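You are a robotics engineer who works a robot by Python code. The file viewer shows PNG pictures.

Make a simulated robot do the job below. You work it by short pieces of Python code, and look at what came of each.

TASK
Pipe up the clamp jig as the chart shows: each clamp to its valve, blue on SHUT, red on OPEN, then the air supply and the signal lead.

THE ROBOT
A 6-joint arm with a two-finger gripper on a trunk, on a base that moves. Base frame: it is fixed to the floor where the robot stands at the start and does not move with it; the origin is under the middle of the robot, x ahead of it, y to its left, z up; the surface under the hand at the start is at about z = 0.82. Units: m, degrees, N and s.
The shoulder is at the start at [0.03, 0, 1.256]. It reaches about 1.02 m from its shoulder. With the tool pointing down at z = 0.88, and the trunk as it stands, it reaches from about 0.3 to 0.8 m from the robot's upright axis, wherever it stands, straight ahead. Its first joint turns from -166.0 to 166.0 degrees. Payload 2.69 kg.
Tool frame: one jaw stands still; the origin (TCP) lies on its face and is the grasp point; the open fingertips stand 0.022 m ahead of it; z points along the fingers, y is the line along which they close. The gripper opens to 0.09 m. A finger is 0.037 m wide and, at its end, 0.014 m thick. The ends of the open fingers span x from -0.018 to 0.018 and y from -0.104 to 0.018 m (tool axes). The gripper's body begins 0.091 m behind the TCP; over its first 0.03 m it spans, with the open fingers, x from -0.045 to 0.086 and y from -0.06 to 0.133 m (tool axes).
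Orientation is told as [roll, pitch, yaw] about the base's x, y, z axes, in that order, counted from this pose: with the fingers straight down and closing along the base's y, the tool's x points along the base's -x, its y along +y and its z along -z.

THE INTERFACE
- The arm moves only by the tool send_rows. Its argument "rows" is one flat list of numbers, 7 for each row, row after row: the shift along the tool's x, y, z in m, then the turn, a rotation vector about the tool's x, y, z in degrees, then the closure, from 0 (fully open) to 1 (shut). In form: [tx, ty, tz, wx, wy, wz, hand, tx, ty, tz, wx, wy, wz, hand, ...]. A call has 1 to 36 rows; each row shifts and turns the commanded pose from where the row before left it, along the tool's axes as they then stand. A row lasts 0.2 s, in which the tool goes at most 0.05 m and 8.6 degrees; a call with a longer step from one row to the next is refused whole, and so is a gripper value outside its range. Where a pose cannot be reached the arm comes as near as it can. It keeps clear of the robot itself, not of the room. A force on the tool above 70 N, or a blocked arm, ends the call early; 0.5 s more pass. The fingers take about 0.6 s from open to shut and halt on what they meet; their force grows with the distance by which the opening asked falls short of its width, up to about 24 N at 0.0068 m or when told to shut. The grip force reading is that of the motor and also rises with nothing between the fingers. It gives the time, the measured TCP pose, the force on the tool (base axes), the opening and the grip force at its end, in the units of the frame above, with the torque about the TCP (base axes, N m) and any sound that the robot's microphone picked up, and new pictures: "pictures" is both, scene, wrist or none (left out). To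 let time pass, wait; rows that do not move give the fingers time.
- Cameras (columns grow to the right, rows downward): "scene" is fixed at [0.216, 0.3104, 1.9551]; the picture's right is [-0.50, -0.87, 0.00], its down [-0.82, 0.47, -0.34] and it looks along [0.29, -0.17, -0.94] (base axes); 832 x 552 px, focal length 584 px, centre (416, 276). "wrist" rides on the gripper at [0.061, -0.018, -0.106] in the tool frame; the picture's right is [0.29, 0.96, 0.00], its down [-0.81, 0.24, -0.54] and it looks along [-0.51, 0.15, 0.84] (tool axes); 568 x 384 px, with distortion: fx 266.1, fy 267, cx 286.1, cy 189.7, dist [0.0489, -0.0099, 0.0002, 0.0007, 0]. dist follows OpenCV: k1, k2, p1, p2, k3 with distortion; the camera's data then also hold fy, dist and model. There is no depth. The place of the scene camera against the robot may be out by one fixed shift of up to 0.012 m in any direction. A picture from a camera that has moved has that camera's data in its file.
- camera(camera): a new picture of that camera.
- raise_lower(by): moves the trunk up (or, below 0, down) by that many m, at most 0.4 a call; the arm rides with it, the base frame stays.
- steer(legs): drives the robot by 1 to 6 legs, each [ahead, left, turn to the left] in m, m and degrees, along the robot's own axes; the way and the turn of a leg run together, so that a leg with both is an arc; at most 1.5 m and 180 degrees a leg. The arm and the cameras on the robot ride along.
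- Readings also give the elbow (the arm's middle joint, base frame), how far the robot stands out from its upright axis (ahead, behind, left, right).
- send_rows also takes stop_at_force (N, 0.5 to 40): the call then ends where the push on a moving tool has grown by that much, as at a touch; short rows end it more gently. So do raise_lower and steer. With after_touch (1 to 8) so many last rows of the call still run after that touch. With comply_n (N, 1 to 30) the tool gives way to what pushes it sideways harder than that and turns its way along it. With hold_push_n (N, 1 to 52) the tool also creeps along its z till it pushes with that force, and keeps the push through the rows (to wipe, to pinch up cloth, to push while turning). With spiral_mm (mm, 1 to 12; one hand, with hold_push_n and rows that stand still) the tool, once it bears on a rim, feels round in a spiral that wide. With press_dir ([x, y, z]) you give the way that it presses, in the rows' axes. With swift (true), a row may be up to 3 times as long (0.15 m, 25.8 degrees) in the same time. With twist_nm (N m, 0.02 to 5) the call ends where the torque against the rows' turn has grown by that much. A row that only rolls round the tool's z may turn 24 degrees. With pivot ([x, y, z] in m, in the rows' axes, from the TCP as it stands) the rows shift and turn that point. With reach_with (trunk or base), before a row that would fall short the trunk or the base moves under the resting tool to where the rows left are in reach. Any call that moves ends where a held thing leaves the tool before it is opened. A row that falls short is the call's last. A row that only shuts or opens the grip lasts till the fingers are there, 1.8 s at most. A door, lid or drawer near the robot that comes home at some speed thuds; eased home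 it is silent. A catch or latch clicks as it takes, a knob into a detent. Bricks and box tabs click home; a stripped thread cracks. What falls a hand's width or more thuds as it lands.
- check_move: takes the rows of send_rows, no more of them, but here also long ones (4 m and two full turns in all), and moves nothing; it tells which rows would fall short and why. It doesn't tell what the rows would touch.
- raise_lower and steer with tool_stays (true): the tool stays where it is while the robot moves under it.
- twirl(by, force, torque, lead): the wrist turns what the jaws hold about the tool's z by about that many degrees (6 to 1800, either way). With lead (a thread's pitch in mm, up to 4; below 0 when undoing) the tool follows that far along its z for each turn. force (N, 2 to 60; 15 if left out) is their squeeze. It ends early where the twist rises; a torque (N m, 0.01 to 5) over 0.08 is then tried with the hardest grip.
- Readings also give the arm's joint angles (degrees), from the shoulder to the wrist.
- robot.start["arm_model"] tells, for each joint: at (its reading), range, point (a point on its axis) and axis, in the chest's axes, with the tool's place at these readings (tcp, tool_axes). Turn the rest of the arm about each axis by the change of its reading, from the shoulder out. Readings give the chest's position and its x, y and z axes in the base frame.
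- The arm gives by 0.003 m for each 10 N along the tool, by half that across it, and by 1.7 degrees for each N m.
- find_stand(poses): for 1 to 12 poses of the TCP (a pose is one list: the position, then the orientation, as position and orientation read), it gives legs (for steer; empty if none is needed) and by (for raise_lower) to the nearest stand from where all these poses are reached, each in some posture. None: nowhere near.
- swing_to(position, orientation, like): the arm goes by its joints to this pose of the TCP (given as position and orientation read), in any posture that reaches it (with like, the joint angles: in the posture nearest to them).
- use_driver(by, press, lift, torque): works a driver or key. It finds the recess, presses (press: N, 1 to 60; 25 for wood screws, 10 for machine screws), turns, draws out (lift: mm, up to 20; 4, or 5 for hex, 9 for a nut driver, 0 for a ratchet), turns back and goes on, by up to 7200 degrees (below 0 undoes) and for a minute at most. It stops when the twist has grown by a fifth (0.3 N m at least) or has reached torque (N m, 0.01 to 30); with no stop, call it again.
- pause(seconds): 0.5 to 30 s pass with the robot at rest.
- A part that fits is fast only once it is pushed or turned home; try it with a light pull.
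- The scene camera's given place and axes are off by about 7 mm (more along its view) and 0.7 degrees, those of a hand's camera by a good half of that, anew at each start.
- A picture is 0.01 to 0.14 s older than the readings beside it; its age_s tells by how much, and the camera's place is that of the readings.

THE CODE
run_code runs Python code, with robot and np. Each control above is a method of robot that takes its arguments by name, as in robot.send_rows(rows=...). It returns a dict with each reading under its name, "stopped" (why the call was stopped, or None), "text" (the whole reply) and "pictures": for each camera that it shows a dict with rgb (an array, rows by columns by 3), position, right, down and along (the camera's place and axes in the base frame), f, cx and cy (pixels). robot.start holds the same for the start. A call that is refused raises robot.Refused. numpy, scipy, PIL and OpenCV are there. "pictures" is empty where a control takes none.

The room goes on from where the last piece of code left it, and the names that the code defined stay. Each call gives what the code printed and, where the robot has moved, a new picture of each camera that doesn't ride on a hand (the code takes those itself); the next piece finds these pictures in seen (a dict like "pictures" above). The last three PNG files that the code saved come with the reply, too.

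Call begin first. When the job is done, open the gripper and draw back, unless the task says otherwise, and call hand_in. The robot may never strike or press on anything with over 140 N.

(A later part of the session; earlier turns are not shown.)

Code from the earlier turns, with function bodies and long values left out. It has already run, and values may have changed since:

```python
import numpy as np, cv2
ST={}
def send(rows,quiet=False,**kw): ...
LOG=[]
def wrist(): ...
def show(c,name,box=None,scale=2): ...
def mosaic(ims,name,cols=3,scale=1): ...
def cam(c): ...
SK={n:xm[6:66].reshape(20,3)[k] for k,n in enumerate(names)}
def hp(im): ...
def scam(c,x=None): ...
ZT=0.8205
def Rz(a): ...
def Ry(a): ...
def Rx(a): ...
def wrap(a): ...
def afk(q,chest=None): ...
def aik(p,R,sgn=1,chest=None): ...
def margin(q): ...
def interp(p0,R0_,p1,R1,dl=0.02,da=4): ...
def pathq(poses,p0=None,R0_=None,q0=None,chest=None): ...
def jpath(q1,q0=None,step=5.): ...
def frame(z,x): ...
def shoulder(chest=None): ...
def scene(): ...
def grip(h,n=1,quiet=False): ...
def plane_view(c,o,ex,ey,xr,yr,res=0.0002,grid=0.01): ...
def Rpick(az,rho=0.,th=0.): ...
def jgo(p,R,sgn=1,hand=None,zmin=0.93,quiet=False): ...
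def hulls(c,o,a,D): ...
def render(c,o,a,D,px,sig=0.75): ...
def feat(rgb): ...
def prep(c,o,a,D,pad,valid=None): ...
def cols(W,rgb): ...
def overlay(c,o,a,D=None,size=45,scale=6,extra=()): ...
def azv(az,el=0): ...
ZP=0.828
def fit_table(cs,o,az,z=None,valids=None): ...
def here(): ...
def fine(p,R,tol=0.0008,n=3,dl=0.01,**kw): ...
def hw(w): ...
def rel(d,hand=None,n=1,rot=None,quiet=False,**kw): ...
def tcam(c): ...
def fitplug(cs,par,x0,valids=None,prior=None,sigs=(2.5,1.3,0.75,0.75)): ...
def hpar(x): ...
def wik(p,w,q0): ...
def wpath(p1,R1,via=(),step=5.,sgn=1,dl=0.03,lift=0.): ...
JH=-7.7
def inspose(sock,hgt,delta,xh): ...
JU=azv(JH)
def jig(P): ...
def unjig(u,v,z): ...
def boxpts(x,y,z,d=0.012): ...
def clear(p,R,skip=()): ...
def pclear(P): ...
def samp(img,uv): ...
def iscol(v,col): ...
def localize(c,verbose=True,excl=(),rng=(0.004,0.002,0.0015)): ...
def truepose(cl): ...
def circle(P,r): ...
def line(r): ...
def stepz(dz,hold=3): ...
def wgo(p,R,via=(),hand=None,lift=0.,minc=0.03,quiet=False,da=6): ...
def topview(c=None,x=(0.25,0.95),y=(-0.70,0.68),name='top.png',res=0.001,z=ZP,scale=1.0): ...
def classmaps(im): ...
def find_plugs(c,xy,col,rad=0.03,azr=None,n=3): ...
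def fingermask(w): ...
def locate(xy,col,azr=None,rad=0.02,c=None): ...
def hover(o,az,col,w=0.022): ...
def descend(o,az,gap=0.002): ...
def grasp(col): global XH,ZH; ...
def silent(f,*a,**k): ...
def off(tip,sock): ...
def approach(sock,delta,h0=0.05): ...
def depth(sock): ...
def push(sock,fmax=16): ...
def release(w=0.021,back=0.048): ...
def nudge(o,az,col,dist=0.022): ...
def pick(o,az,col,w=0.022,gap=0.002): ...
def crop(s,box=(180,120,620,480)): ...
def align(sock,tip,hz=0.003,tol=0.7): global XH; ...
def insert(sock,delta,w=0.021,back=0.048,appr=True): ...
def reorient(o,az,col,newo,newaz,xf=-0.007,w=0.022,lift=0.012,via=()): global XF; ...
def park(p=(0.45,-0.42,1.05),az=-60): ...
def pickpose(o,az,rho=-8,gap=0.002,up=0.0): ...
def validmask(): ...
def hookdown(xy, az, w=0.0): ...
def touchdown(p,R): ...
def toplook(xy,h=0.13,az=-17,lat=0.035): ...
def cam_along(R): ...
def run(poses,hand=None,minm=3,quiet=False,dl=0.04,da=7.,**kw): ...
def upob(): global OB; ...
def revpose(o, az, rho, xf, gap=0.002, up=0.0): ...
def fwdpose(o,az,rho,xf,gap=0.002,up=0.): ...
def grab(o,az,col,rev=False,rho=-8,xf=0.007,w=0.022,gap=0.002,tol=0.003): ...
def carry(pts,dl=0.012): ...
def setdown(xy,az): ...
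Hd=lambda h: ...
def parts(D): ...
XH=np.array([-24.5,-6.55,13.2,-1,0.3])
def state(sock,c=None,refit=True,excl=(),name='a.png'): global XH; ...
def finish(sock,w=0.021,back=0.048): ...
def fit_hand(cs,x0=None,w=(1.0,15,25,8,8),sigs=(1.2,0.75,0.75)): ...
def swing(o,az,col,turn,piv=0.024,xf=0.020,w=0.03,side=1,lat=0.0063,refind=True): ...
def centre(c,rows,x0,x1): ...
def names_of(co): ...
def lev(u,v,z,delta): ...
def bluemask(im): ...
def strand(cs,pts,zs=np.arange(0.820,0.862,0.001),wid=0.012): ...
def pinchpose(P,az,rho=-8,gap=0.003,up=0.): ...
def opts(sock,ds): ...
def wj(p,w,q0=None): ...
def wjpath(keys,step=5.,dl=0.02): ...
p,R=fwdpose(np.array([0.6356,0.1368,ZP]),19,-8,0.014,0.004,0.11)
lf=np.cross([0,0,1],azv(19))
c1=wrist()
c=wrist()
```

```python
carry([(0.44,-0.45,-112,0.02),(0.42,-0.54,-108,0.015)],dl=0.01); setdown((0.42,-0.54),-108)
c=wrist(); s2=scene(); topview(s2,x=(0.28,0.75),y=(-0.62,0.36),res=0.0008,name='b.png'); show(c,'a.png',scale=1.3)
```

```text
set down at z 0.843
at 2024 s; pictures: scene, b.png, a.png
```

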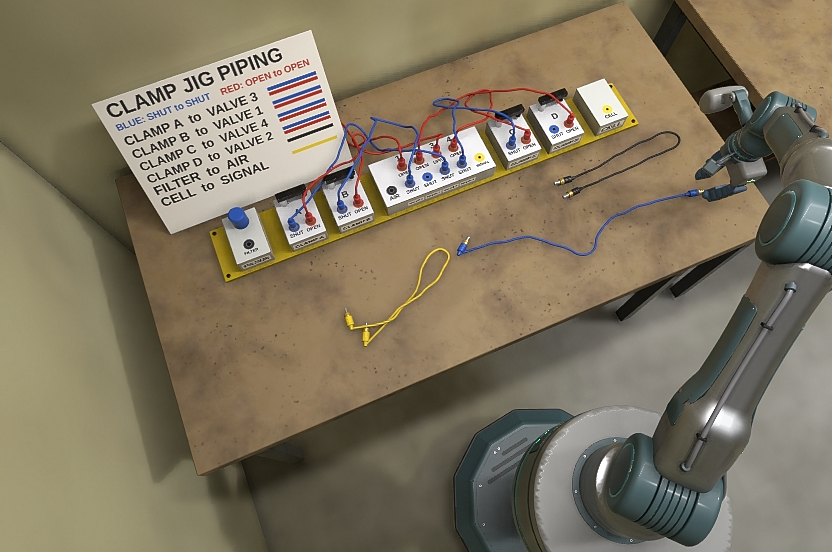

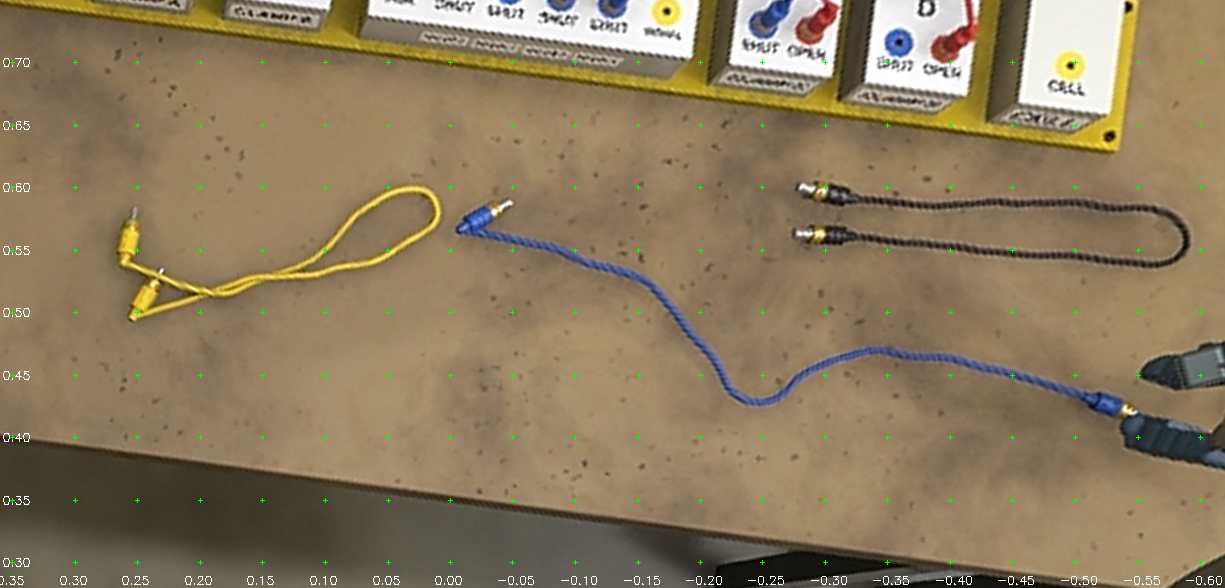

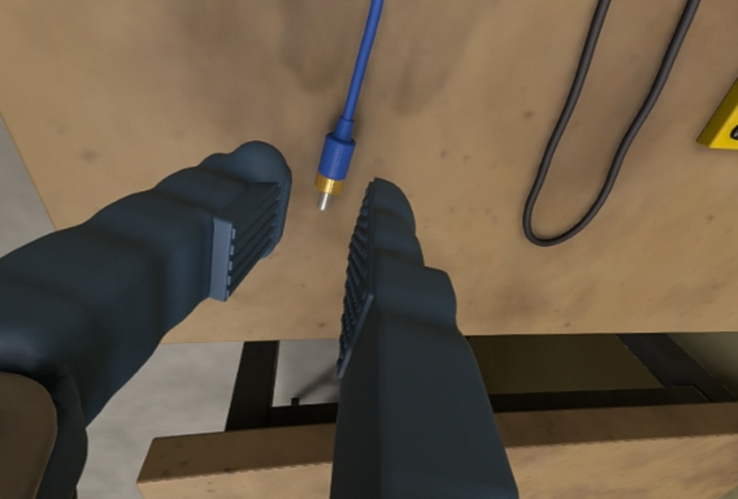

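```python
o,az=locate(np.array([0.42,-0.54]),'b',(-135,-80),0.02,c=c)
pick(o,az,'b')
assert ST['r']['width']>0.0098
p,R=inspose(SK['DS'],0.11,3,XH); p=p-0.05*JU
P,Q=wpath(p,R,via=[ST['p']+[0.03,0.01,0.12],(0.55,-0.43,1.07)],dl=0.02); print(pclear(P),Q[-1].round(0))
for k in range(0,len(P),5): print(P[k][0].round(2),'cable dir',P[k][1][:,0].round(2),'z',P[k][1][:,2].round(2))
run(P,quiet=True,da=6,minm=1.5); s2=scene(); c2=wrist()
show(crop(s2,(380,40,780,340)),'b.png',scale=2.6); show(c2,'c.png',scale=1.6)
```

```text
plug [ 0.4224 -0.5398  0.828 ] -109.3 score 1.7 cost 0.11
plug [ 0.4229 -0.5398  0.828 ] -109.3 score 1.61 cost 0.15
err before descent [  0.1   0.3 -16.3]
t 2029.0 p [0.4381, -0.5193, 0.8418] F [-0.3, -1.5, 0.7] T [-0.1, -0.02, 0.06] w 0.0221 ["stopped in row 14: the force on the tool changed by as much as was asked; the commanded pose now lies on the row's line, as far along as the tool got"]
touch height mm -0.5
t 2030.3 p [0.4365, -0.5199, 0.8431] F [-0.7, 0.1, 0.3] T [-0.01, 0.03, 0.01] w 0.0113 ['mean force: [0.02, 0.03, -0.1]']
hand [-25.02  -6.3   12.83   0.     0.31] 0.33 w 0.0113
(np.float64(0.0341), ('fing', 'table')) [ 40.  40.   0. 117. 142.  71.  14.]
[ 0.44 -0.52  0.88] cable dir [0.37 0.93 0.06] z [ 0.19 -0.01 -0.98]
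[ 0.46 -0.51  0.95] cable dir [0.49 0.8  0.34] z [ 0.47  0.08 -0.88]
[ 0.49 -0.49  1.01] cable dir [0.44 0.65 0.62] z [ 0.73  0.14 -0.67]
[ 0.53 -0.45  1.05] cable dir [0.29 0.46 0.84] z [ 0.9   0.16 -0.41]
[ 0.57 -0.4   1.05] cable dir [0.14 0.24 0.96] z [ 0.98  0.11 -0.17]
[ 0.62 -0.35  1.02] cable dir [0.04 0.05 1.  ] z [ 1.   -0.02 -0.04]
at 2038 s; pictures: scene, a.png, b.png, c.png
```

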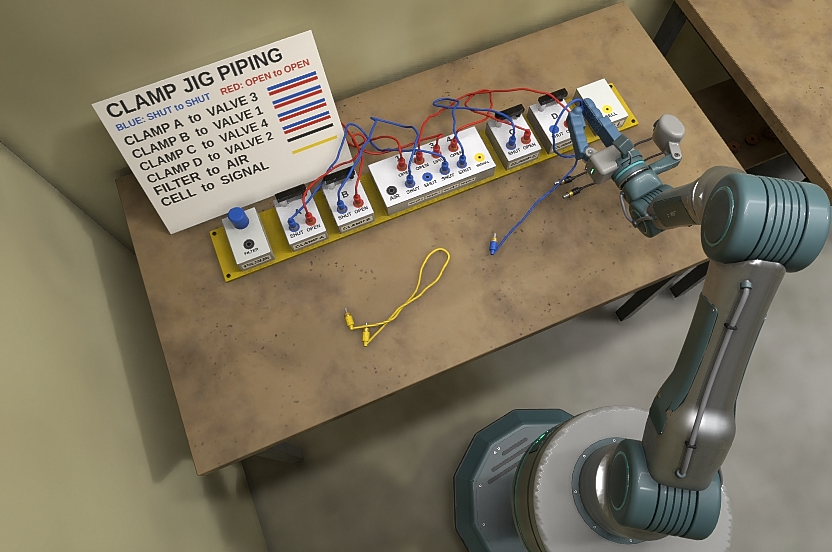

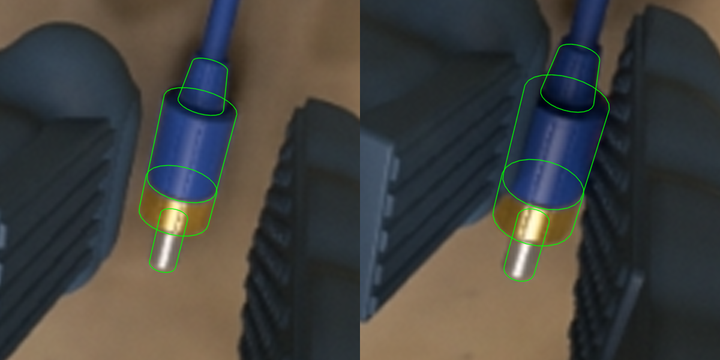

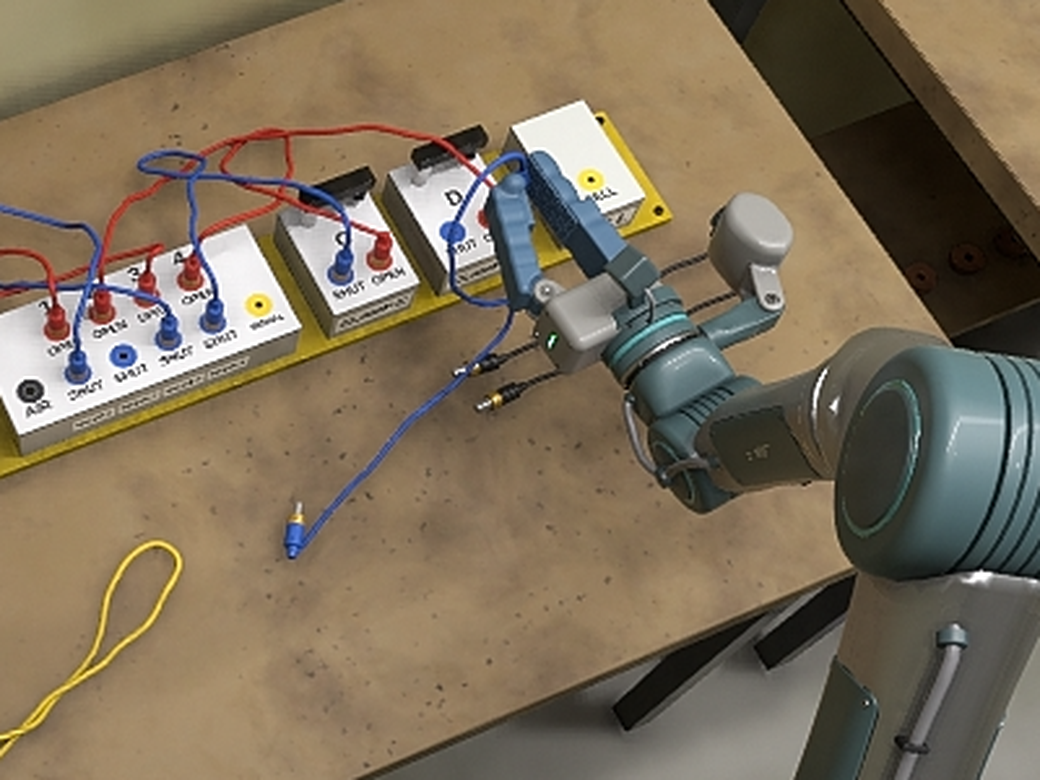

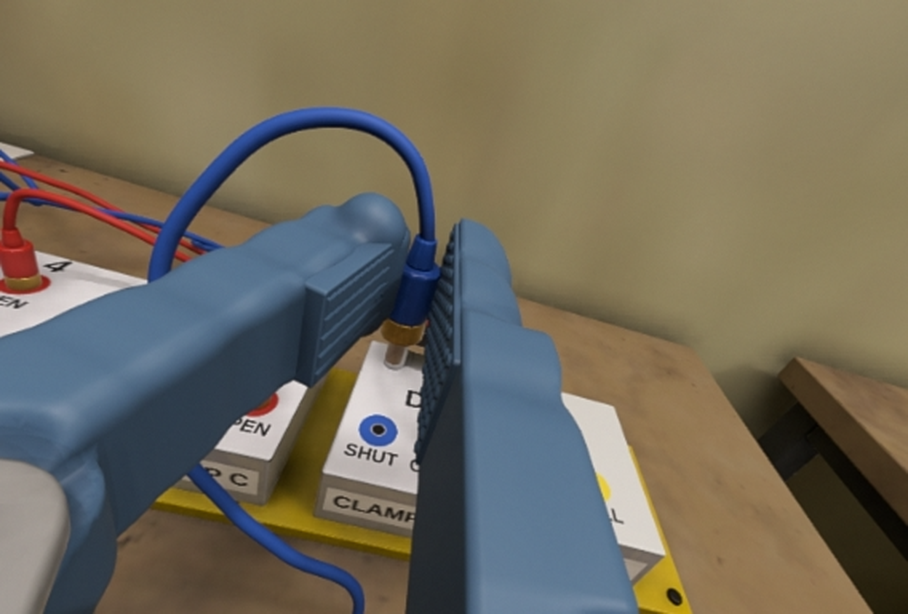

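```python
p,R=inspose(SK['DS'],0.075,0,XH); run([(p,R)],quiet=True,dl=0.012)
ok=insert('DS',0); upob()
```

```text
loc [ 0.37  0.23 -0.02 -0.03 -0.02  0.01  0.24] rms 0.14 {'DS': 28, 'CELL': 48}
hand [-24.47  -6.45  12.79  -0.48   0.14] 0.18
tip-sock (u,v,z) mm [-0.01  0.16  6.93] axis [-0.3  0.8]
align [-0.1   0.73  3.94] [-24.4  -6.5  12.8  -0.5   0.2] [-0.6, -0.6, 0.1]
entered [ 0.01  0.33 -2.6 ] [-1.4, 1.3, 4.9]
['heard: snap'] at step 5
forces [4.28, 5.38, 7.57, 10.77, 9.77, 8.91, 14.45, 17.09] depth [ -0.04   0.43 -11.4 ] lateral F [-4.39, 1.87]
pull [14.14, 8.42, 3.66, 1.95, 0.28, -3.49] depth [ -0.2    0.47 -11.32]
SEATED
at 2062 s; pictures: scene, a.png, b.png
```

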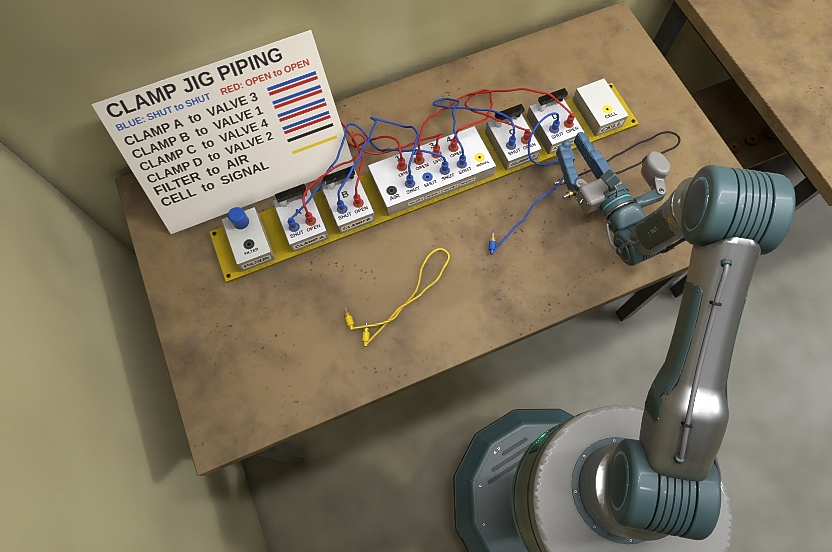

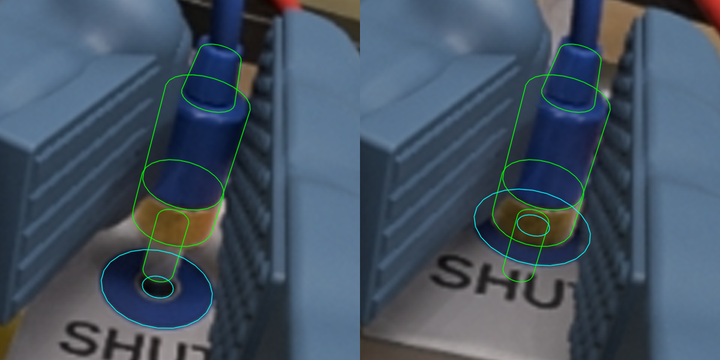

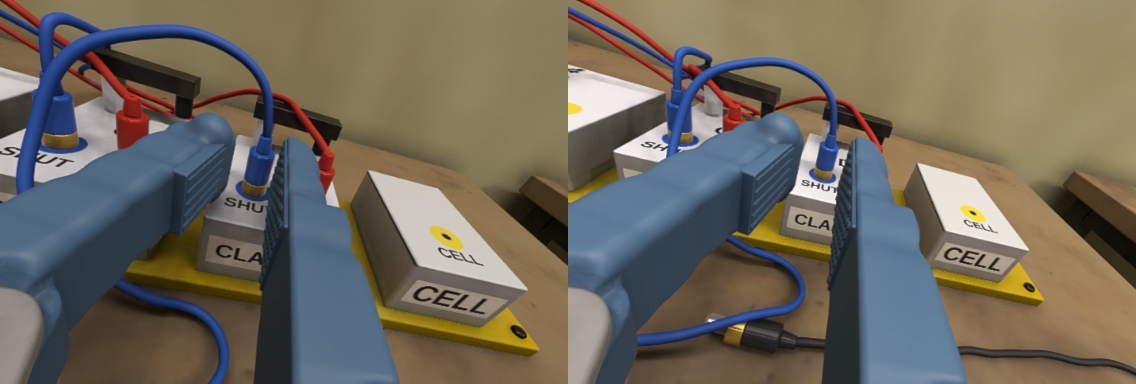

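```python
send([[0,0,-0.01,0,0,0,ST['hand']]]*3,quiet=True,stop_at_force=4)
run([(ST['p']+[-0.02,0,0.13],ST['R'])],quiet=True)
s=scene(); f=find_plugs(s,(0.555,-0.085),'b',0.03); print(f)
o,az,_=f[0]
p,R=fwdpose(o,az,-2,0.0,0.004,0.10); wgo(p,R,hand=hw(0.022),quiet=True,via=[(0.56,-0.2,1.06)])
o,az=grab(o,az,'b',rev=False,rho=-2,xf=0.0,w=0.022,gap=0.002,tol=0.0008)
```

```text
[(array([ 0.5619, -0.0907,  0.828 ]), -36.0, 1.21), (array([ 0.529 , -0.0739,  0.828 ]), 162.0, 0.89), (array([ 0.5647, -0.0788,  0.828 ]), 6.0, 0.82)]
clear (np.float64(0.0571), ('side', 15))
plug [ 0.5606 -0.0887  0.828 ] -36.1 score 1.74 cost 0.13
touch mm 0.4
width 0.0104
at 2083 s; pictures: scene, a.png
```

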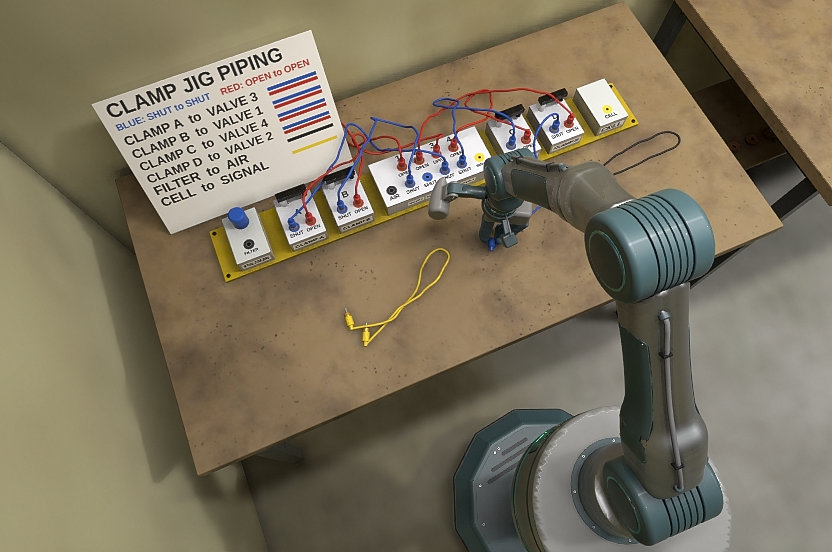

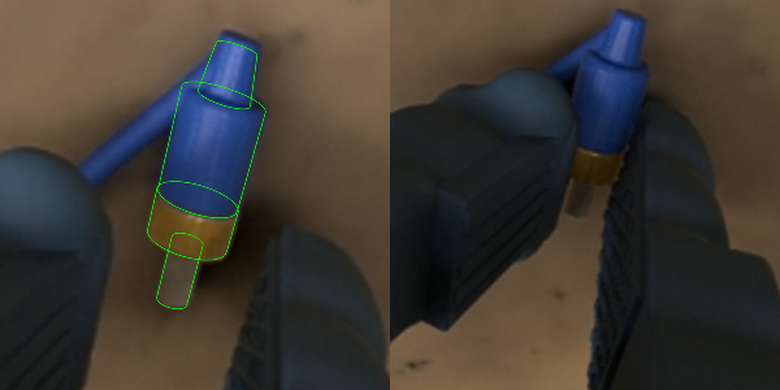

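```python
carry([(0.54,-0.11,-45,0.12),(0.47,-0.20,-85,0.26),(0.40,-0.36,-125,0.24),(0.37,-0.49,-145,0.12),(0.365,-0.53,-148,0.02)],dl=0.012); print(ST['r']['width'])
c1=wrist(); s1=scene()
show(crop(s1,(430,60,832,320)),'b.png',scale=2.6); show(c1,'a.png',scale=1.5)
```

```text
0.0104
at 2098 s; pictures: scene, b.png, a.png
```

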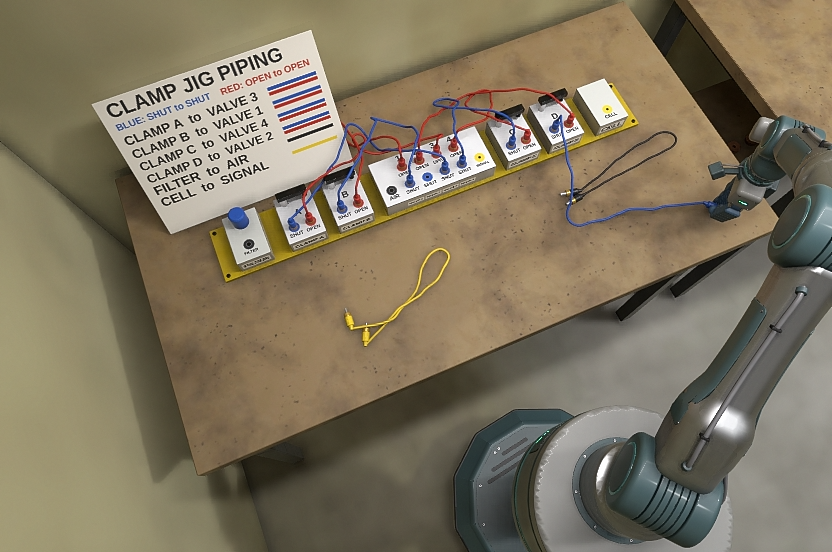

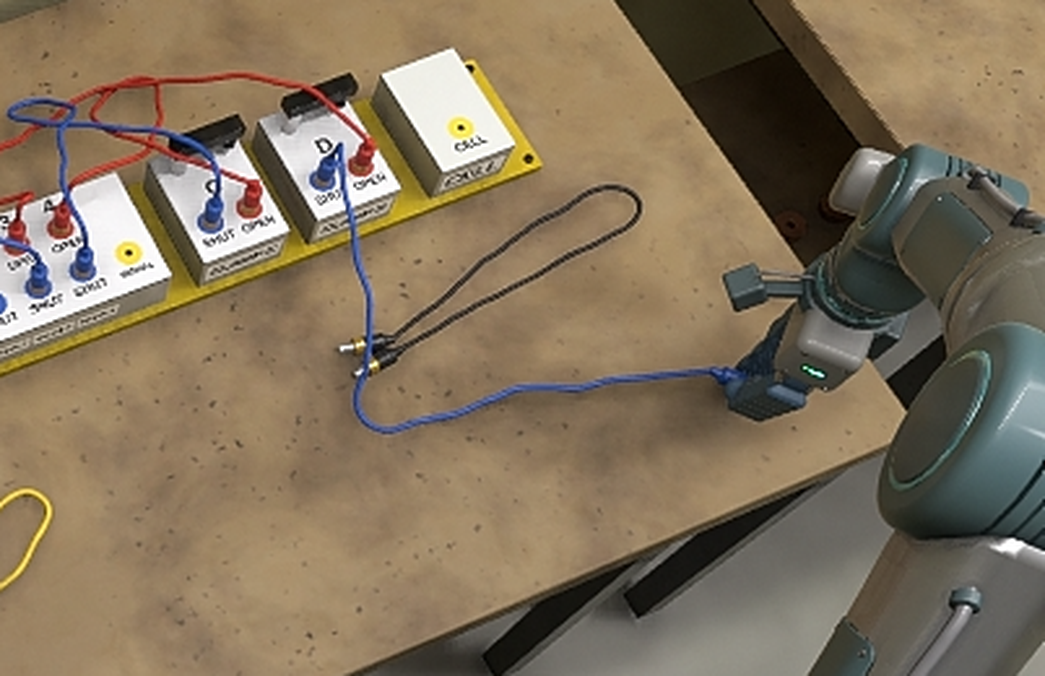

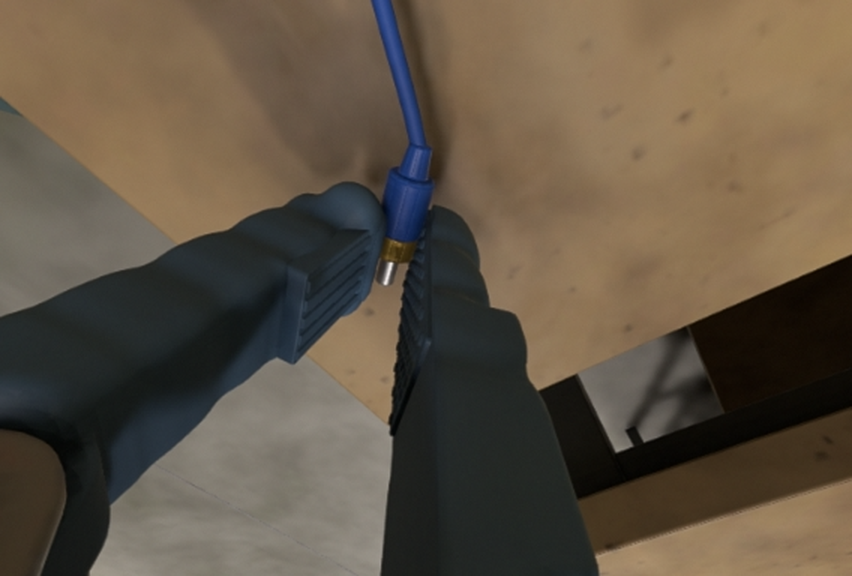

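```python
carry([(0.385,-0.535,-114,0.015)],dl=0.008); setdown((0.385,-0.535),-114)
c=wrist(); show(c,'b.png',scale=1.3)
o,az=locate(np.array([0.385,-0.535]),'b',(-150,-70),0.035,c=c)
```

```text
set down at z 0.8433
plug [ 0.3855 -0.5348  0.828 ] -114.6 score 1.75 cost 0.11
at 2106 s; pictures: scene, b.png
```

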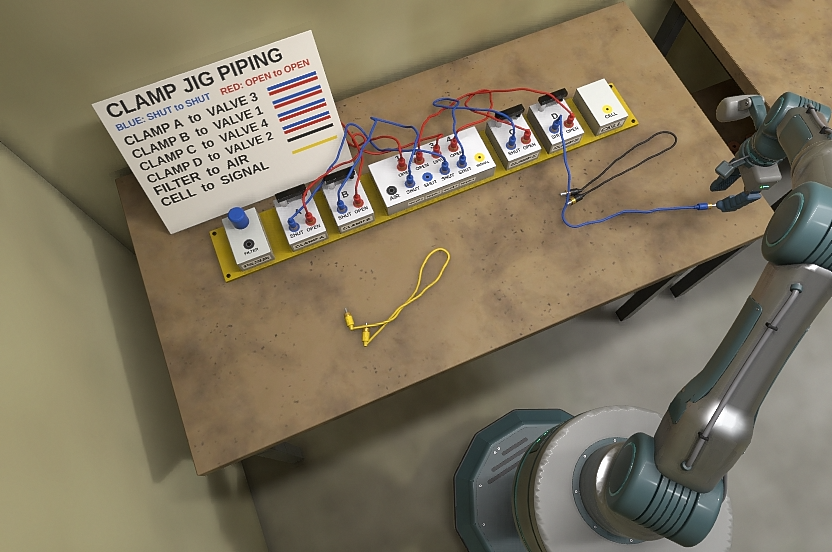

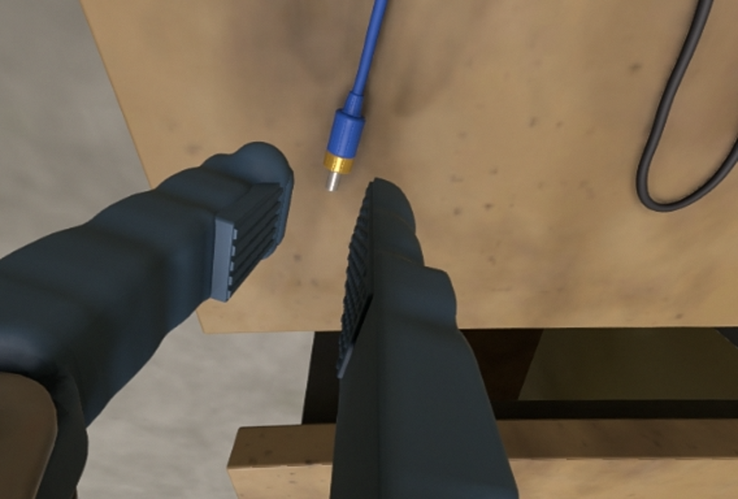

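```python
pick(o,az,'b')
assert ST['r']['width']>0.0098
p,R=lev(-0.05,-0.27,0.40,14)
P,Q=wpath(p,R,via=[ST['p']+[0.03,0.02,0.12],(0.50,-0.43,1.18)]); print(pclear(P),Q[-1].round(0))
run(P,quiet=True,da=6,minm=1.5); s1=scene(); c1=wrist()
P=[lev(0.17,-0.22,0.34,17),lev(0.18,-0.13,0.19,18)]; print([aik(*x).round(0) for x in P],[clear(*x) for x in P],pathq(P)[1])
run(P,quiet=True,dl=0.02); s2=scene(); c2=wrist()
mosaic([crop(s1,(400,0,800,300)),crop(s2,(350,0,750,300))],'b.png',cols=2,scale=2); mosaic([c1['rgb'],c2['rgb']],'c.png',cols=2,scale=1.3)
```

```text
plug [ 0.3852 -0.5348  0.828 ] -114.7 score 1.56 cost 0.16
err before descent [  0.4  -0.9 -16.7]
t 2111.9 p [0.4018, -0.5153, 0.8416] F [-0.4, 0.3, 1.4] T [0.01, 0.02, -0.01] w 0.0216 ["stopped in row 13: the force on the tool changed by as much as was asked; the commanded pose now lies on the row's line, as far along as the tool got"]
touch height mm -0.7
t 2113.0 p [0.4018, -0.5152, 0.8439] F [0.3, -1.3, -0.4] T [0.01, -0.04, -0.01] w 0.0101 ['mean force: [0.01, 0.18, -0.06]']
hand [-25.7   -5.82  16.04   0.11   0.27] 0.36 w 0.0101
(np.float64(0.0456), ('fing', 'table')) [ 41.  14.   0. 103. 112.  53.  55.]
[array([ 28.,  43.,   0.,  66., 113.,  41.,  61.]), array([ 21.,  50.,   0.,  77., 135.,  47.,  35.])] [(np.float64(0.276), ('side', 2)), (np.float64(0.1261), ('side', 2))] 29.127475450973947
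at 2125 s; pictures: scene, a.png, b.png, c.png
```

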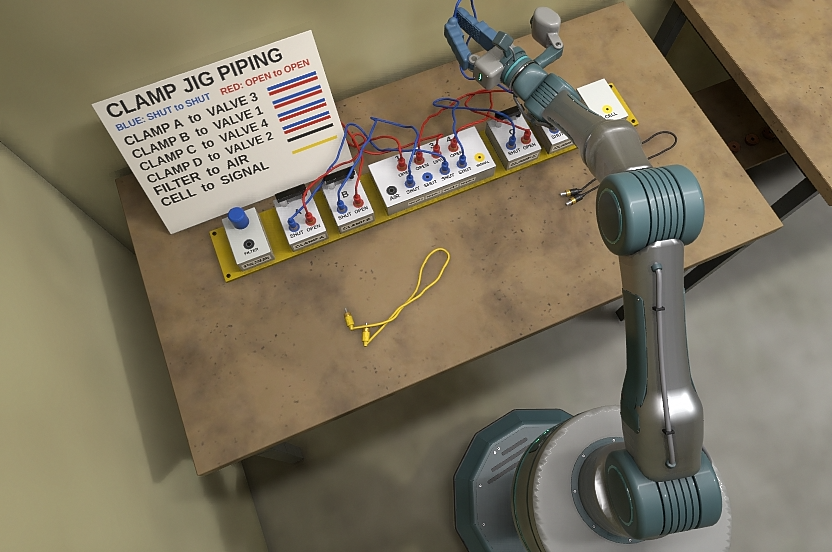

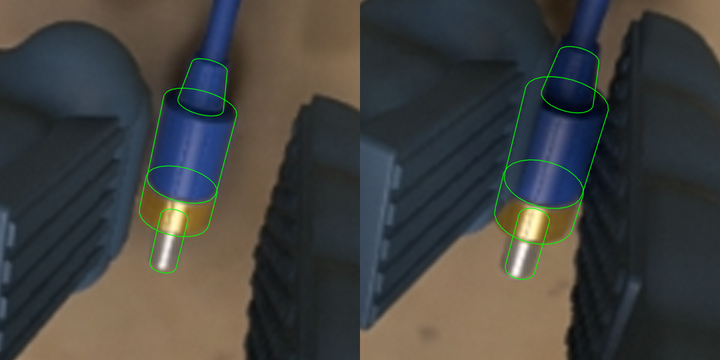

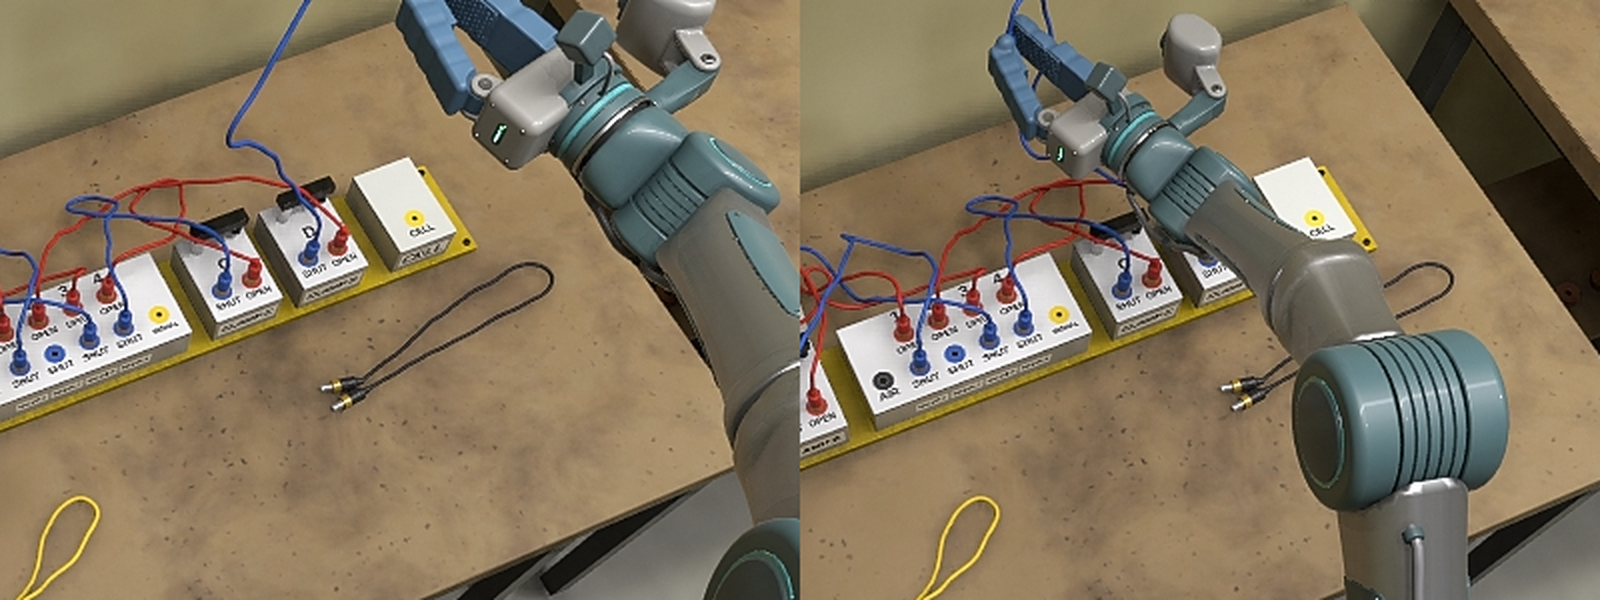

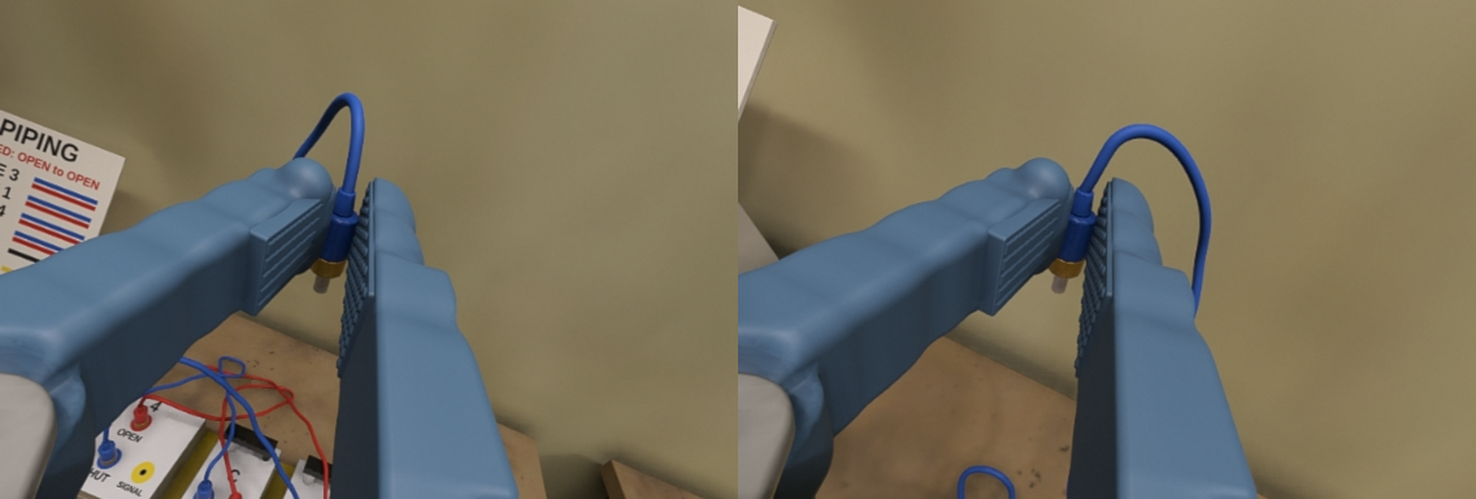

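```python
P=[lev(0.03,-0.04,0.17,18),lev(-0.012,0.0,0.13,18),lev(-0.008,0.0,0.07,18)]; print([clear(*x) for x in P],pathq(P)[1])
run(P,quiet=True,dl=0.015); s2=scene(); c2=wrist(); print(ST['r']['width'],ST['r']['force'])
show(crop(s2,(340,40,640,280)),'b.png',scale=3.5); show(c2,'a.png',scale=1.8)
for d in (17,18,19): 
    x=inspose(SK['S2'],0,d,XH); print(d,aik(*x).round(1),clear(*x,['fing']))
```

```text
[(np.float64(0.1159), ('side', 17)), (np.float64(0.097), ('side', 17)), (np.float64(0.0415), ('fing', 13))] 5.187061239353852
0.0101 [0.0, -0.5, -1.2]
17 [  9.6  53.9   0.  115.2 160.7  79.5   3.7] (np.float64(0.0147), ('side', 0))
18 [ 10.2  54.    0.  114.9 159.2  79.4   4. ] (np.float64(0.012), ('side', 0))
19 [ 10.7  54.1   0.  114.6 157.6  79.3   4.4] (np.float64(0.0093), ('side', 0))
at 2131 s; pictures: scene, b.png, a.png
```

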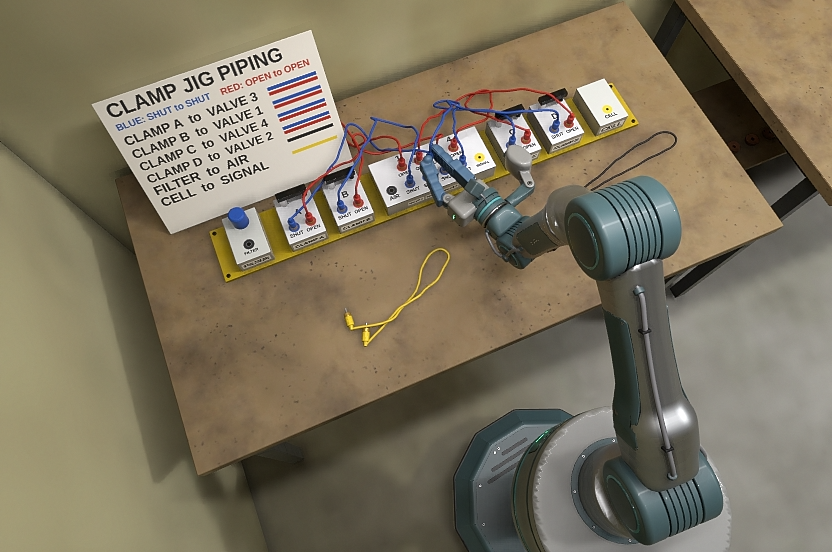

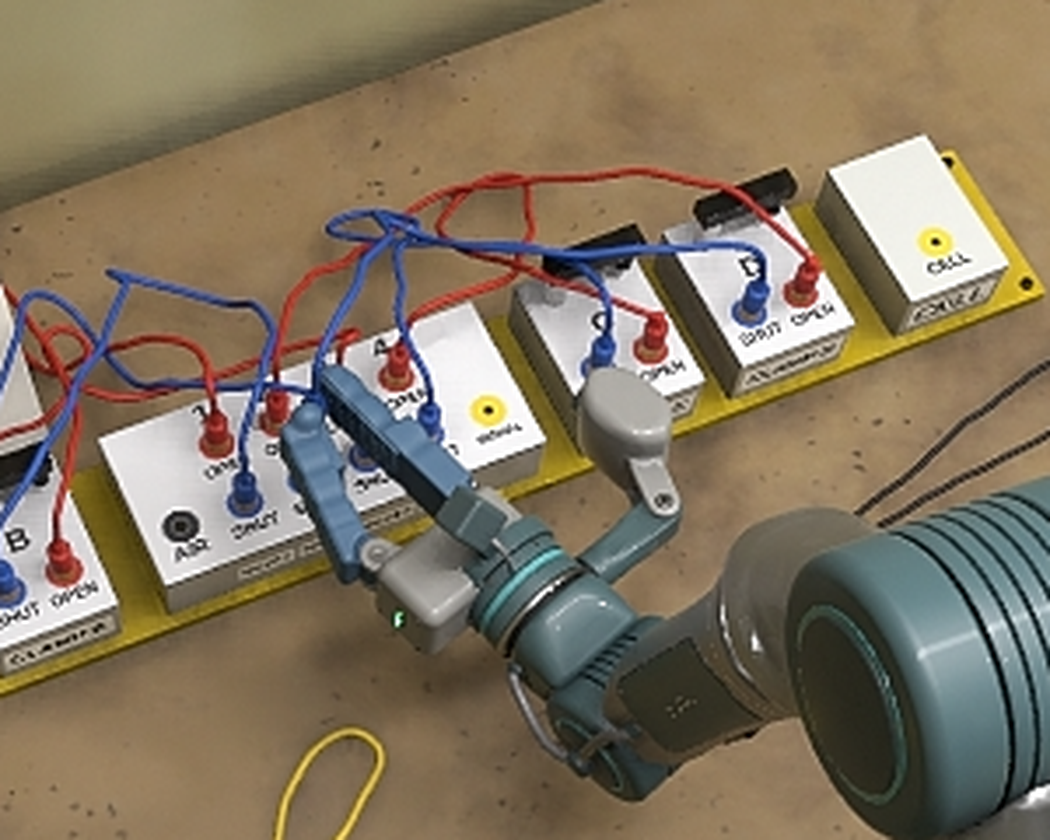

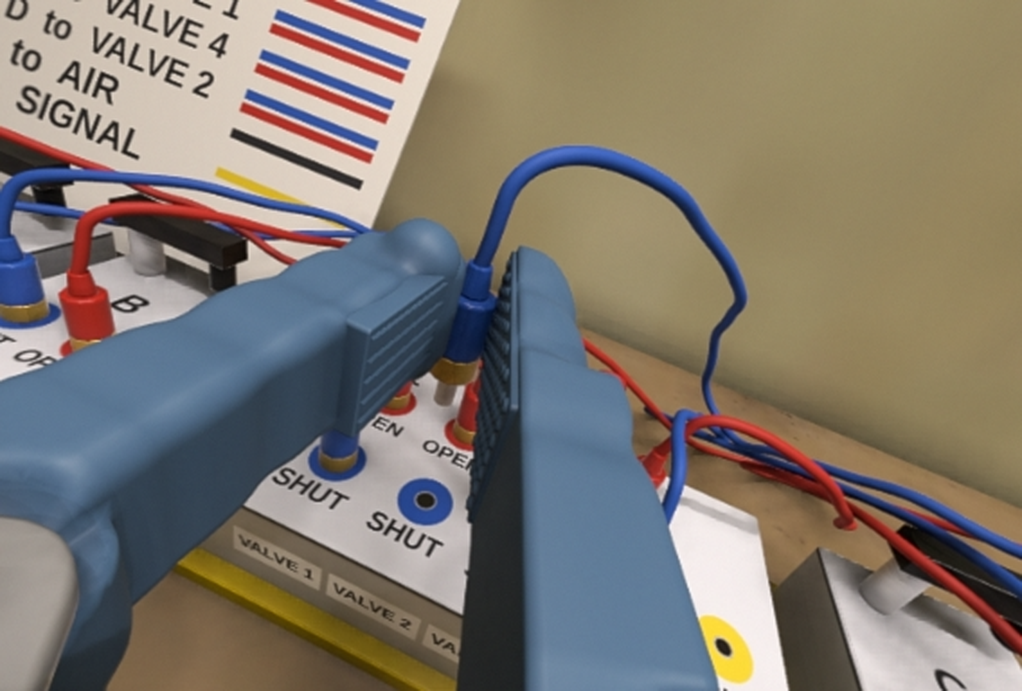

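```python
ok=insert('S2',18,w=0.0185); upob()
```

```text
loc [ 1.29 -0.17 -0.57  0.03  0.01  0.08  0.34] rms 0.17 {'BO': 22, 'AIR': 10, 'S2': 27, 'S4': 16, 'O4': 29, 'SIG': 48}
hand [-25.2   -6.43  16.02  -0.93   0.8 ] 0.19
tip-sock (u,v,z) mm [5.65 2.54 2.15] axis [-0.4  0.9]
Traceback (most recent call last):
  File "code178", line 2, in <module>
    ok=insert('S2',18,w=0.0185); upob()
  File "code39", line 16, in insert
    if np.linalg.norm(ST['r']['force'])>3: show(LOG[-1],'a.png'); raise RuntimeError('force on approach')
                                                                  ^^^^^^^^^^^^^^^^^^^^^^^^^^^^^^^^^^^^^^^
RuntimeError: force on approach
at 2134 s; pictures: scene, a.png
```

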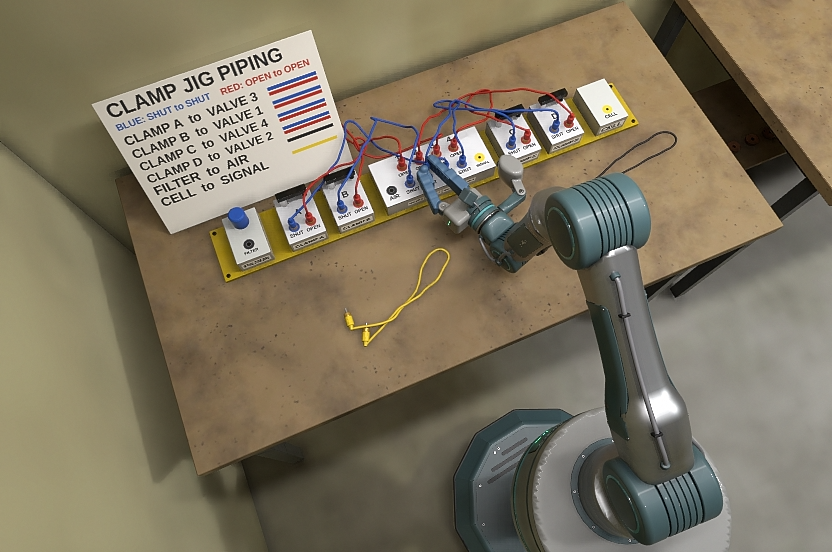

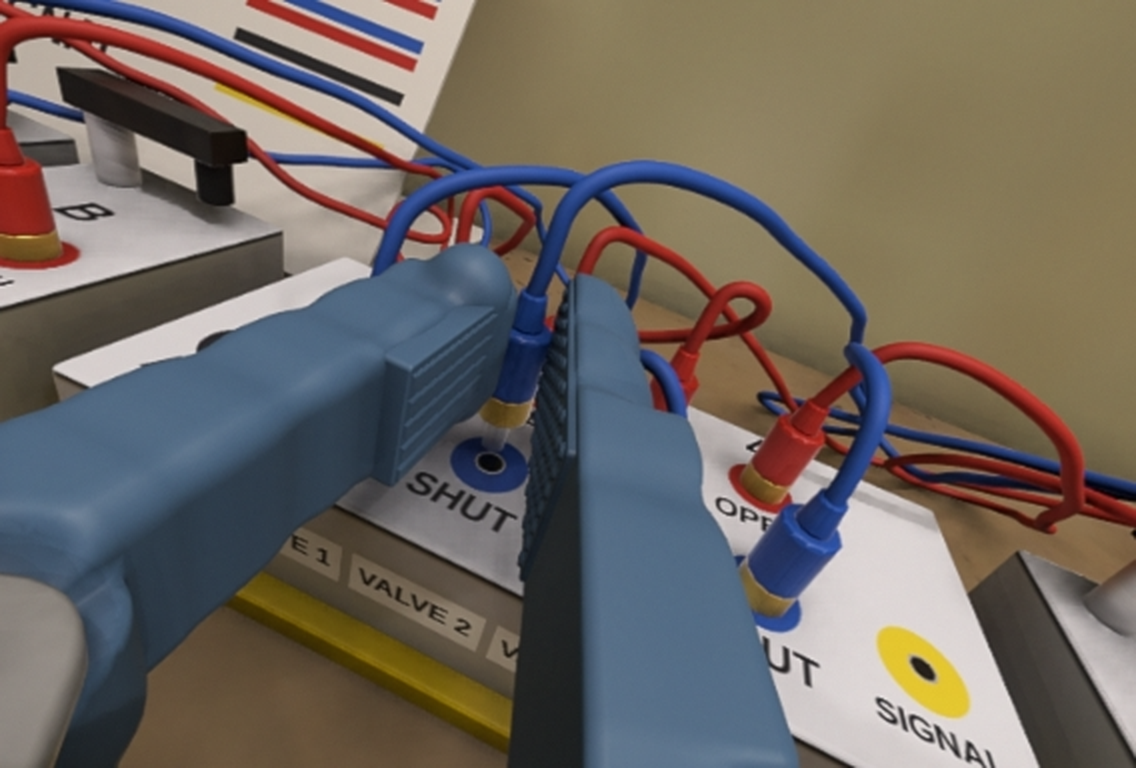

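```python
print(ST['r']['force'],ST['r']['wrist_torque'],ST['p'],ST['q'],ST['r']['width'])
r=silent(stepz,0.0,3); print('mean',r['mean force'],r['wrist_torque'])
r=silent(stepz,0.005,3); print('mean',r['mean force'],r['wrist_torque'])
tip,A,pt,Rt=state('S2'); show(ST['ov'],'a.png',scale=0.8); show(LOG[-1],'b.png',scale=1.6)
print(pt-ST['p'])
```

```text
[0.5, 2.8, 1.6] [-0.04, -0.01, 0.09] [ 0.7265 -0.0414  0.9131] [ 10.4  52.3   0.  114.6 158.5  77.    4.7] 0.0101
mean [0.83, 1.8, 1.64] [-0.03, -0.01, 0.04]
mean [0.25, 1.04, 0.88] [-0.01, 0.0, -0.01]
loc [ 1.38  0.68 -0.6   0.04  0.01  0.02  0.35] rms 0.16 {'BO': 22, 'S2': 42, 'S4': 10, 'O4': 28, 'SIG': 48}
hand [-25.09  -6.43  15.21  -1.09  -1.65] 0.19
tip-sock (u,v,z) mm [4.23 1.02 8.6 ] axis [-2.7  0.3]
[ 0.0016  0.001  -0.0008]
at 2135 s; pictures: scene, a.png, b.png
```

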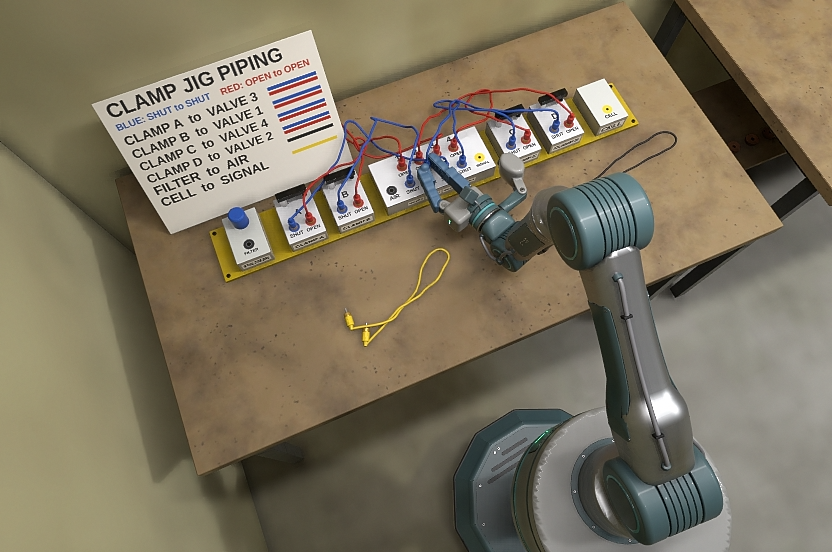

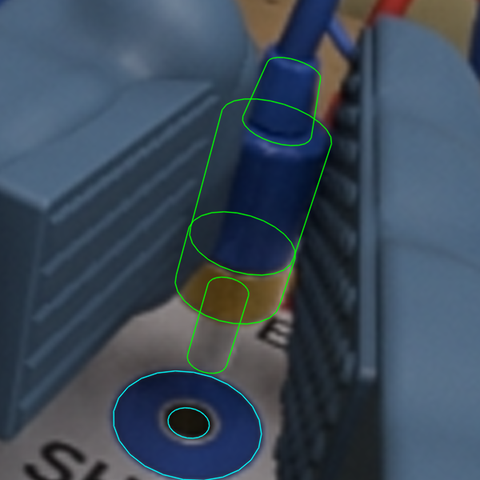

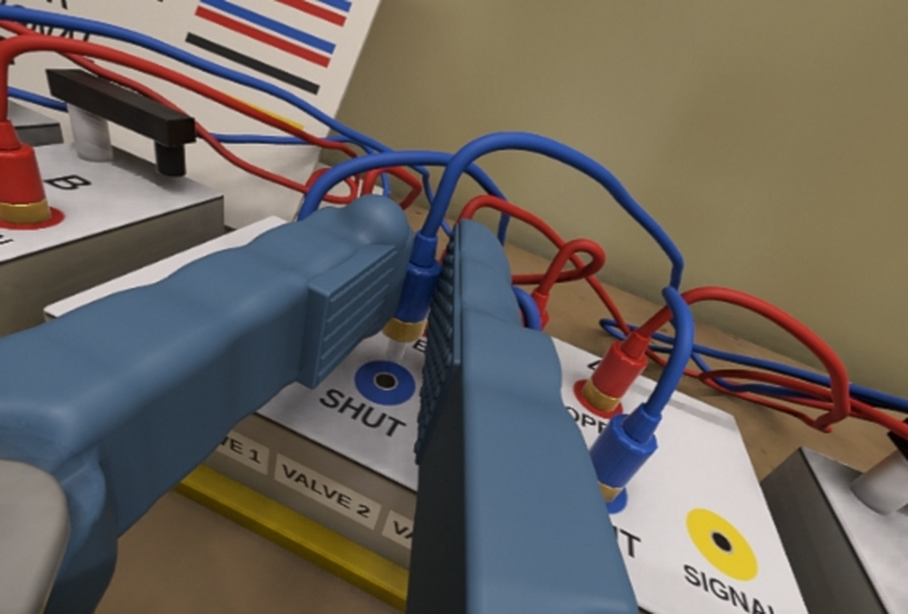

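```python
XH=np.array([-25.1,-6.43,15.9,-1.0,0.5])
silent(stepz,0.035,1); print(ST['r']['force'])
fw=azv(JH+18); lf=np.cross([0,0,1],fw)
p,R=inspose(SK['S2'],0.0127+0.04,18,XH); run([(p-0.04*fw+0.001*lf,R)],quiet=True,dl=0.01); c0=wrist()
p,R=inspose(SK['S2'],0.0127+0.007,18,XH); run([(p-0.04*fw+0.001*lf,R)],quiet=True,dl=0.008,stop_at_force=3)
tip,A,pt,Rt=state('S2',refit=False); c1=LOG[-1]
print('along,left',((tip-SK['S2'])@fw*1000).round(1),((tip-SK['S2'])@lf*1000).round(1),ST['r']['force'],ST['q'])
mosaic([c0['rgb'],c1['rgb']],'a.png',cols=2,scale=1.4)
```

```text
[-0.4, 0.0, -0.7]
loc [-0.04  0.81 -0.27  0.02 -0.01  0.01  0.18] rms 0.18 {'BS': 34, 'BO': 36, 'AIR': 27, 'S4': 17, 'O4': 19, 'SIG': 48, 'CS': 34}
tip-sock (u,v,z) mm [-38.17 -10.19   5.85] axis [-0.2  0. ]
along,left -39.4 2.1 [-0.8, 0.7, 0.2] [ 12.1  50.1   0.  122.4 157.5  82.5   1.9]
at 2140 s; pictures: scene, a.png
```

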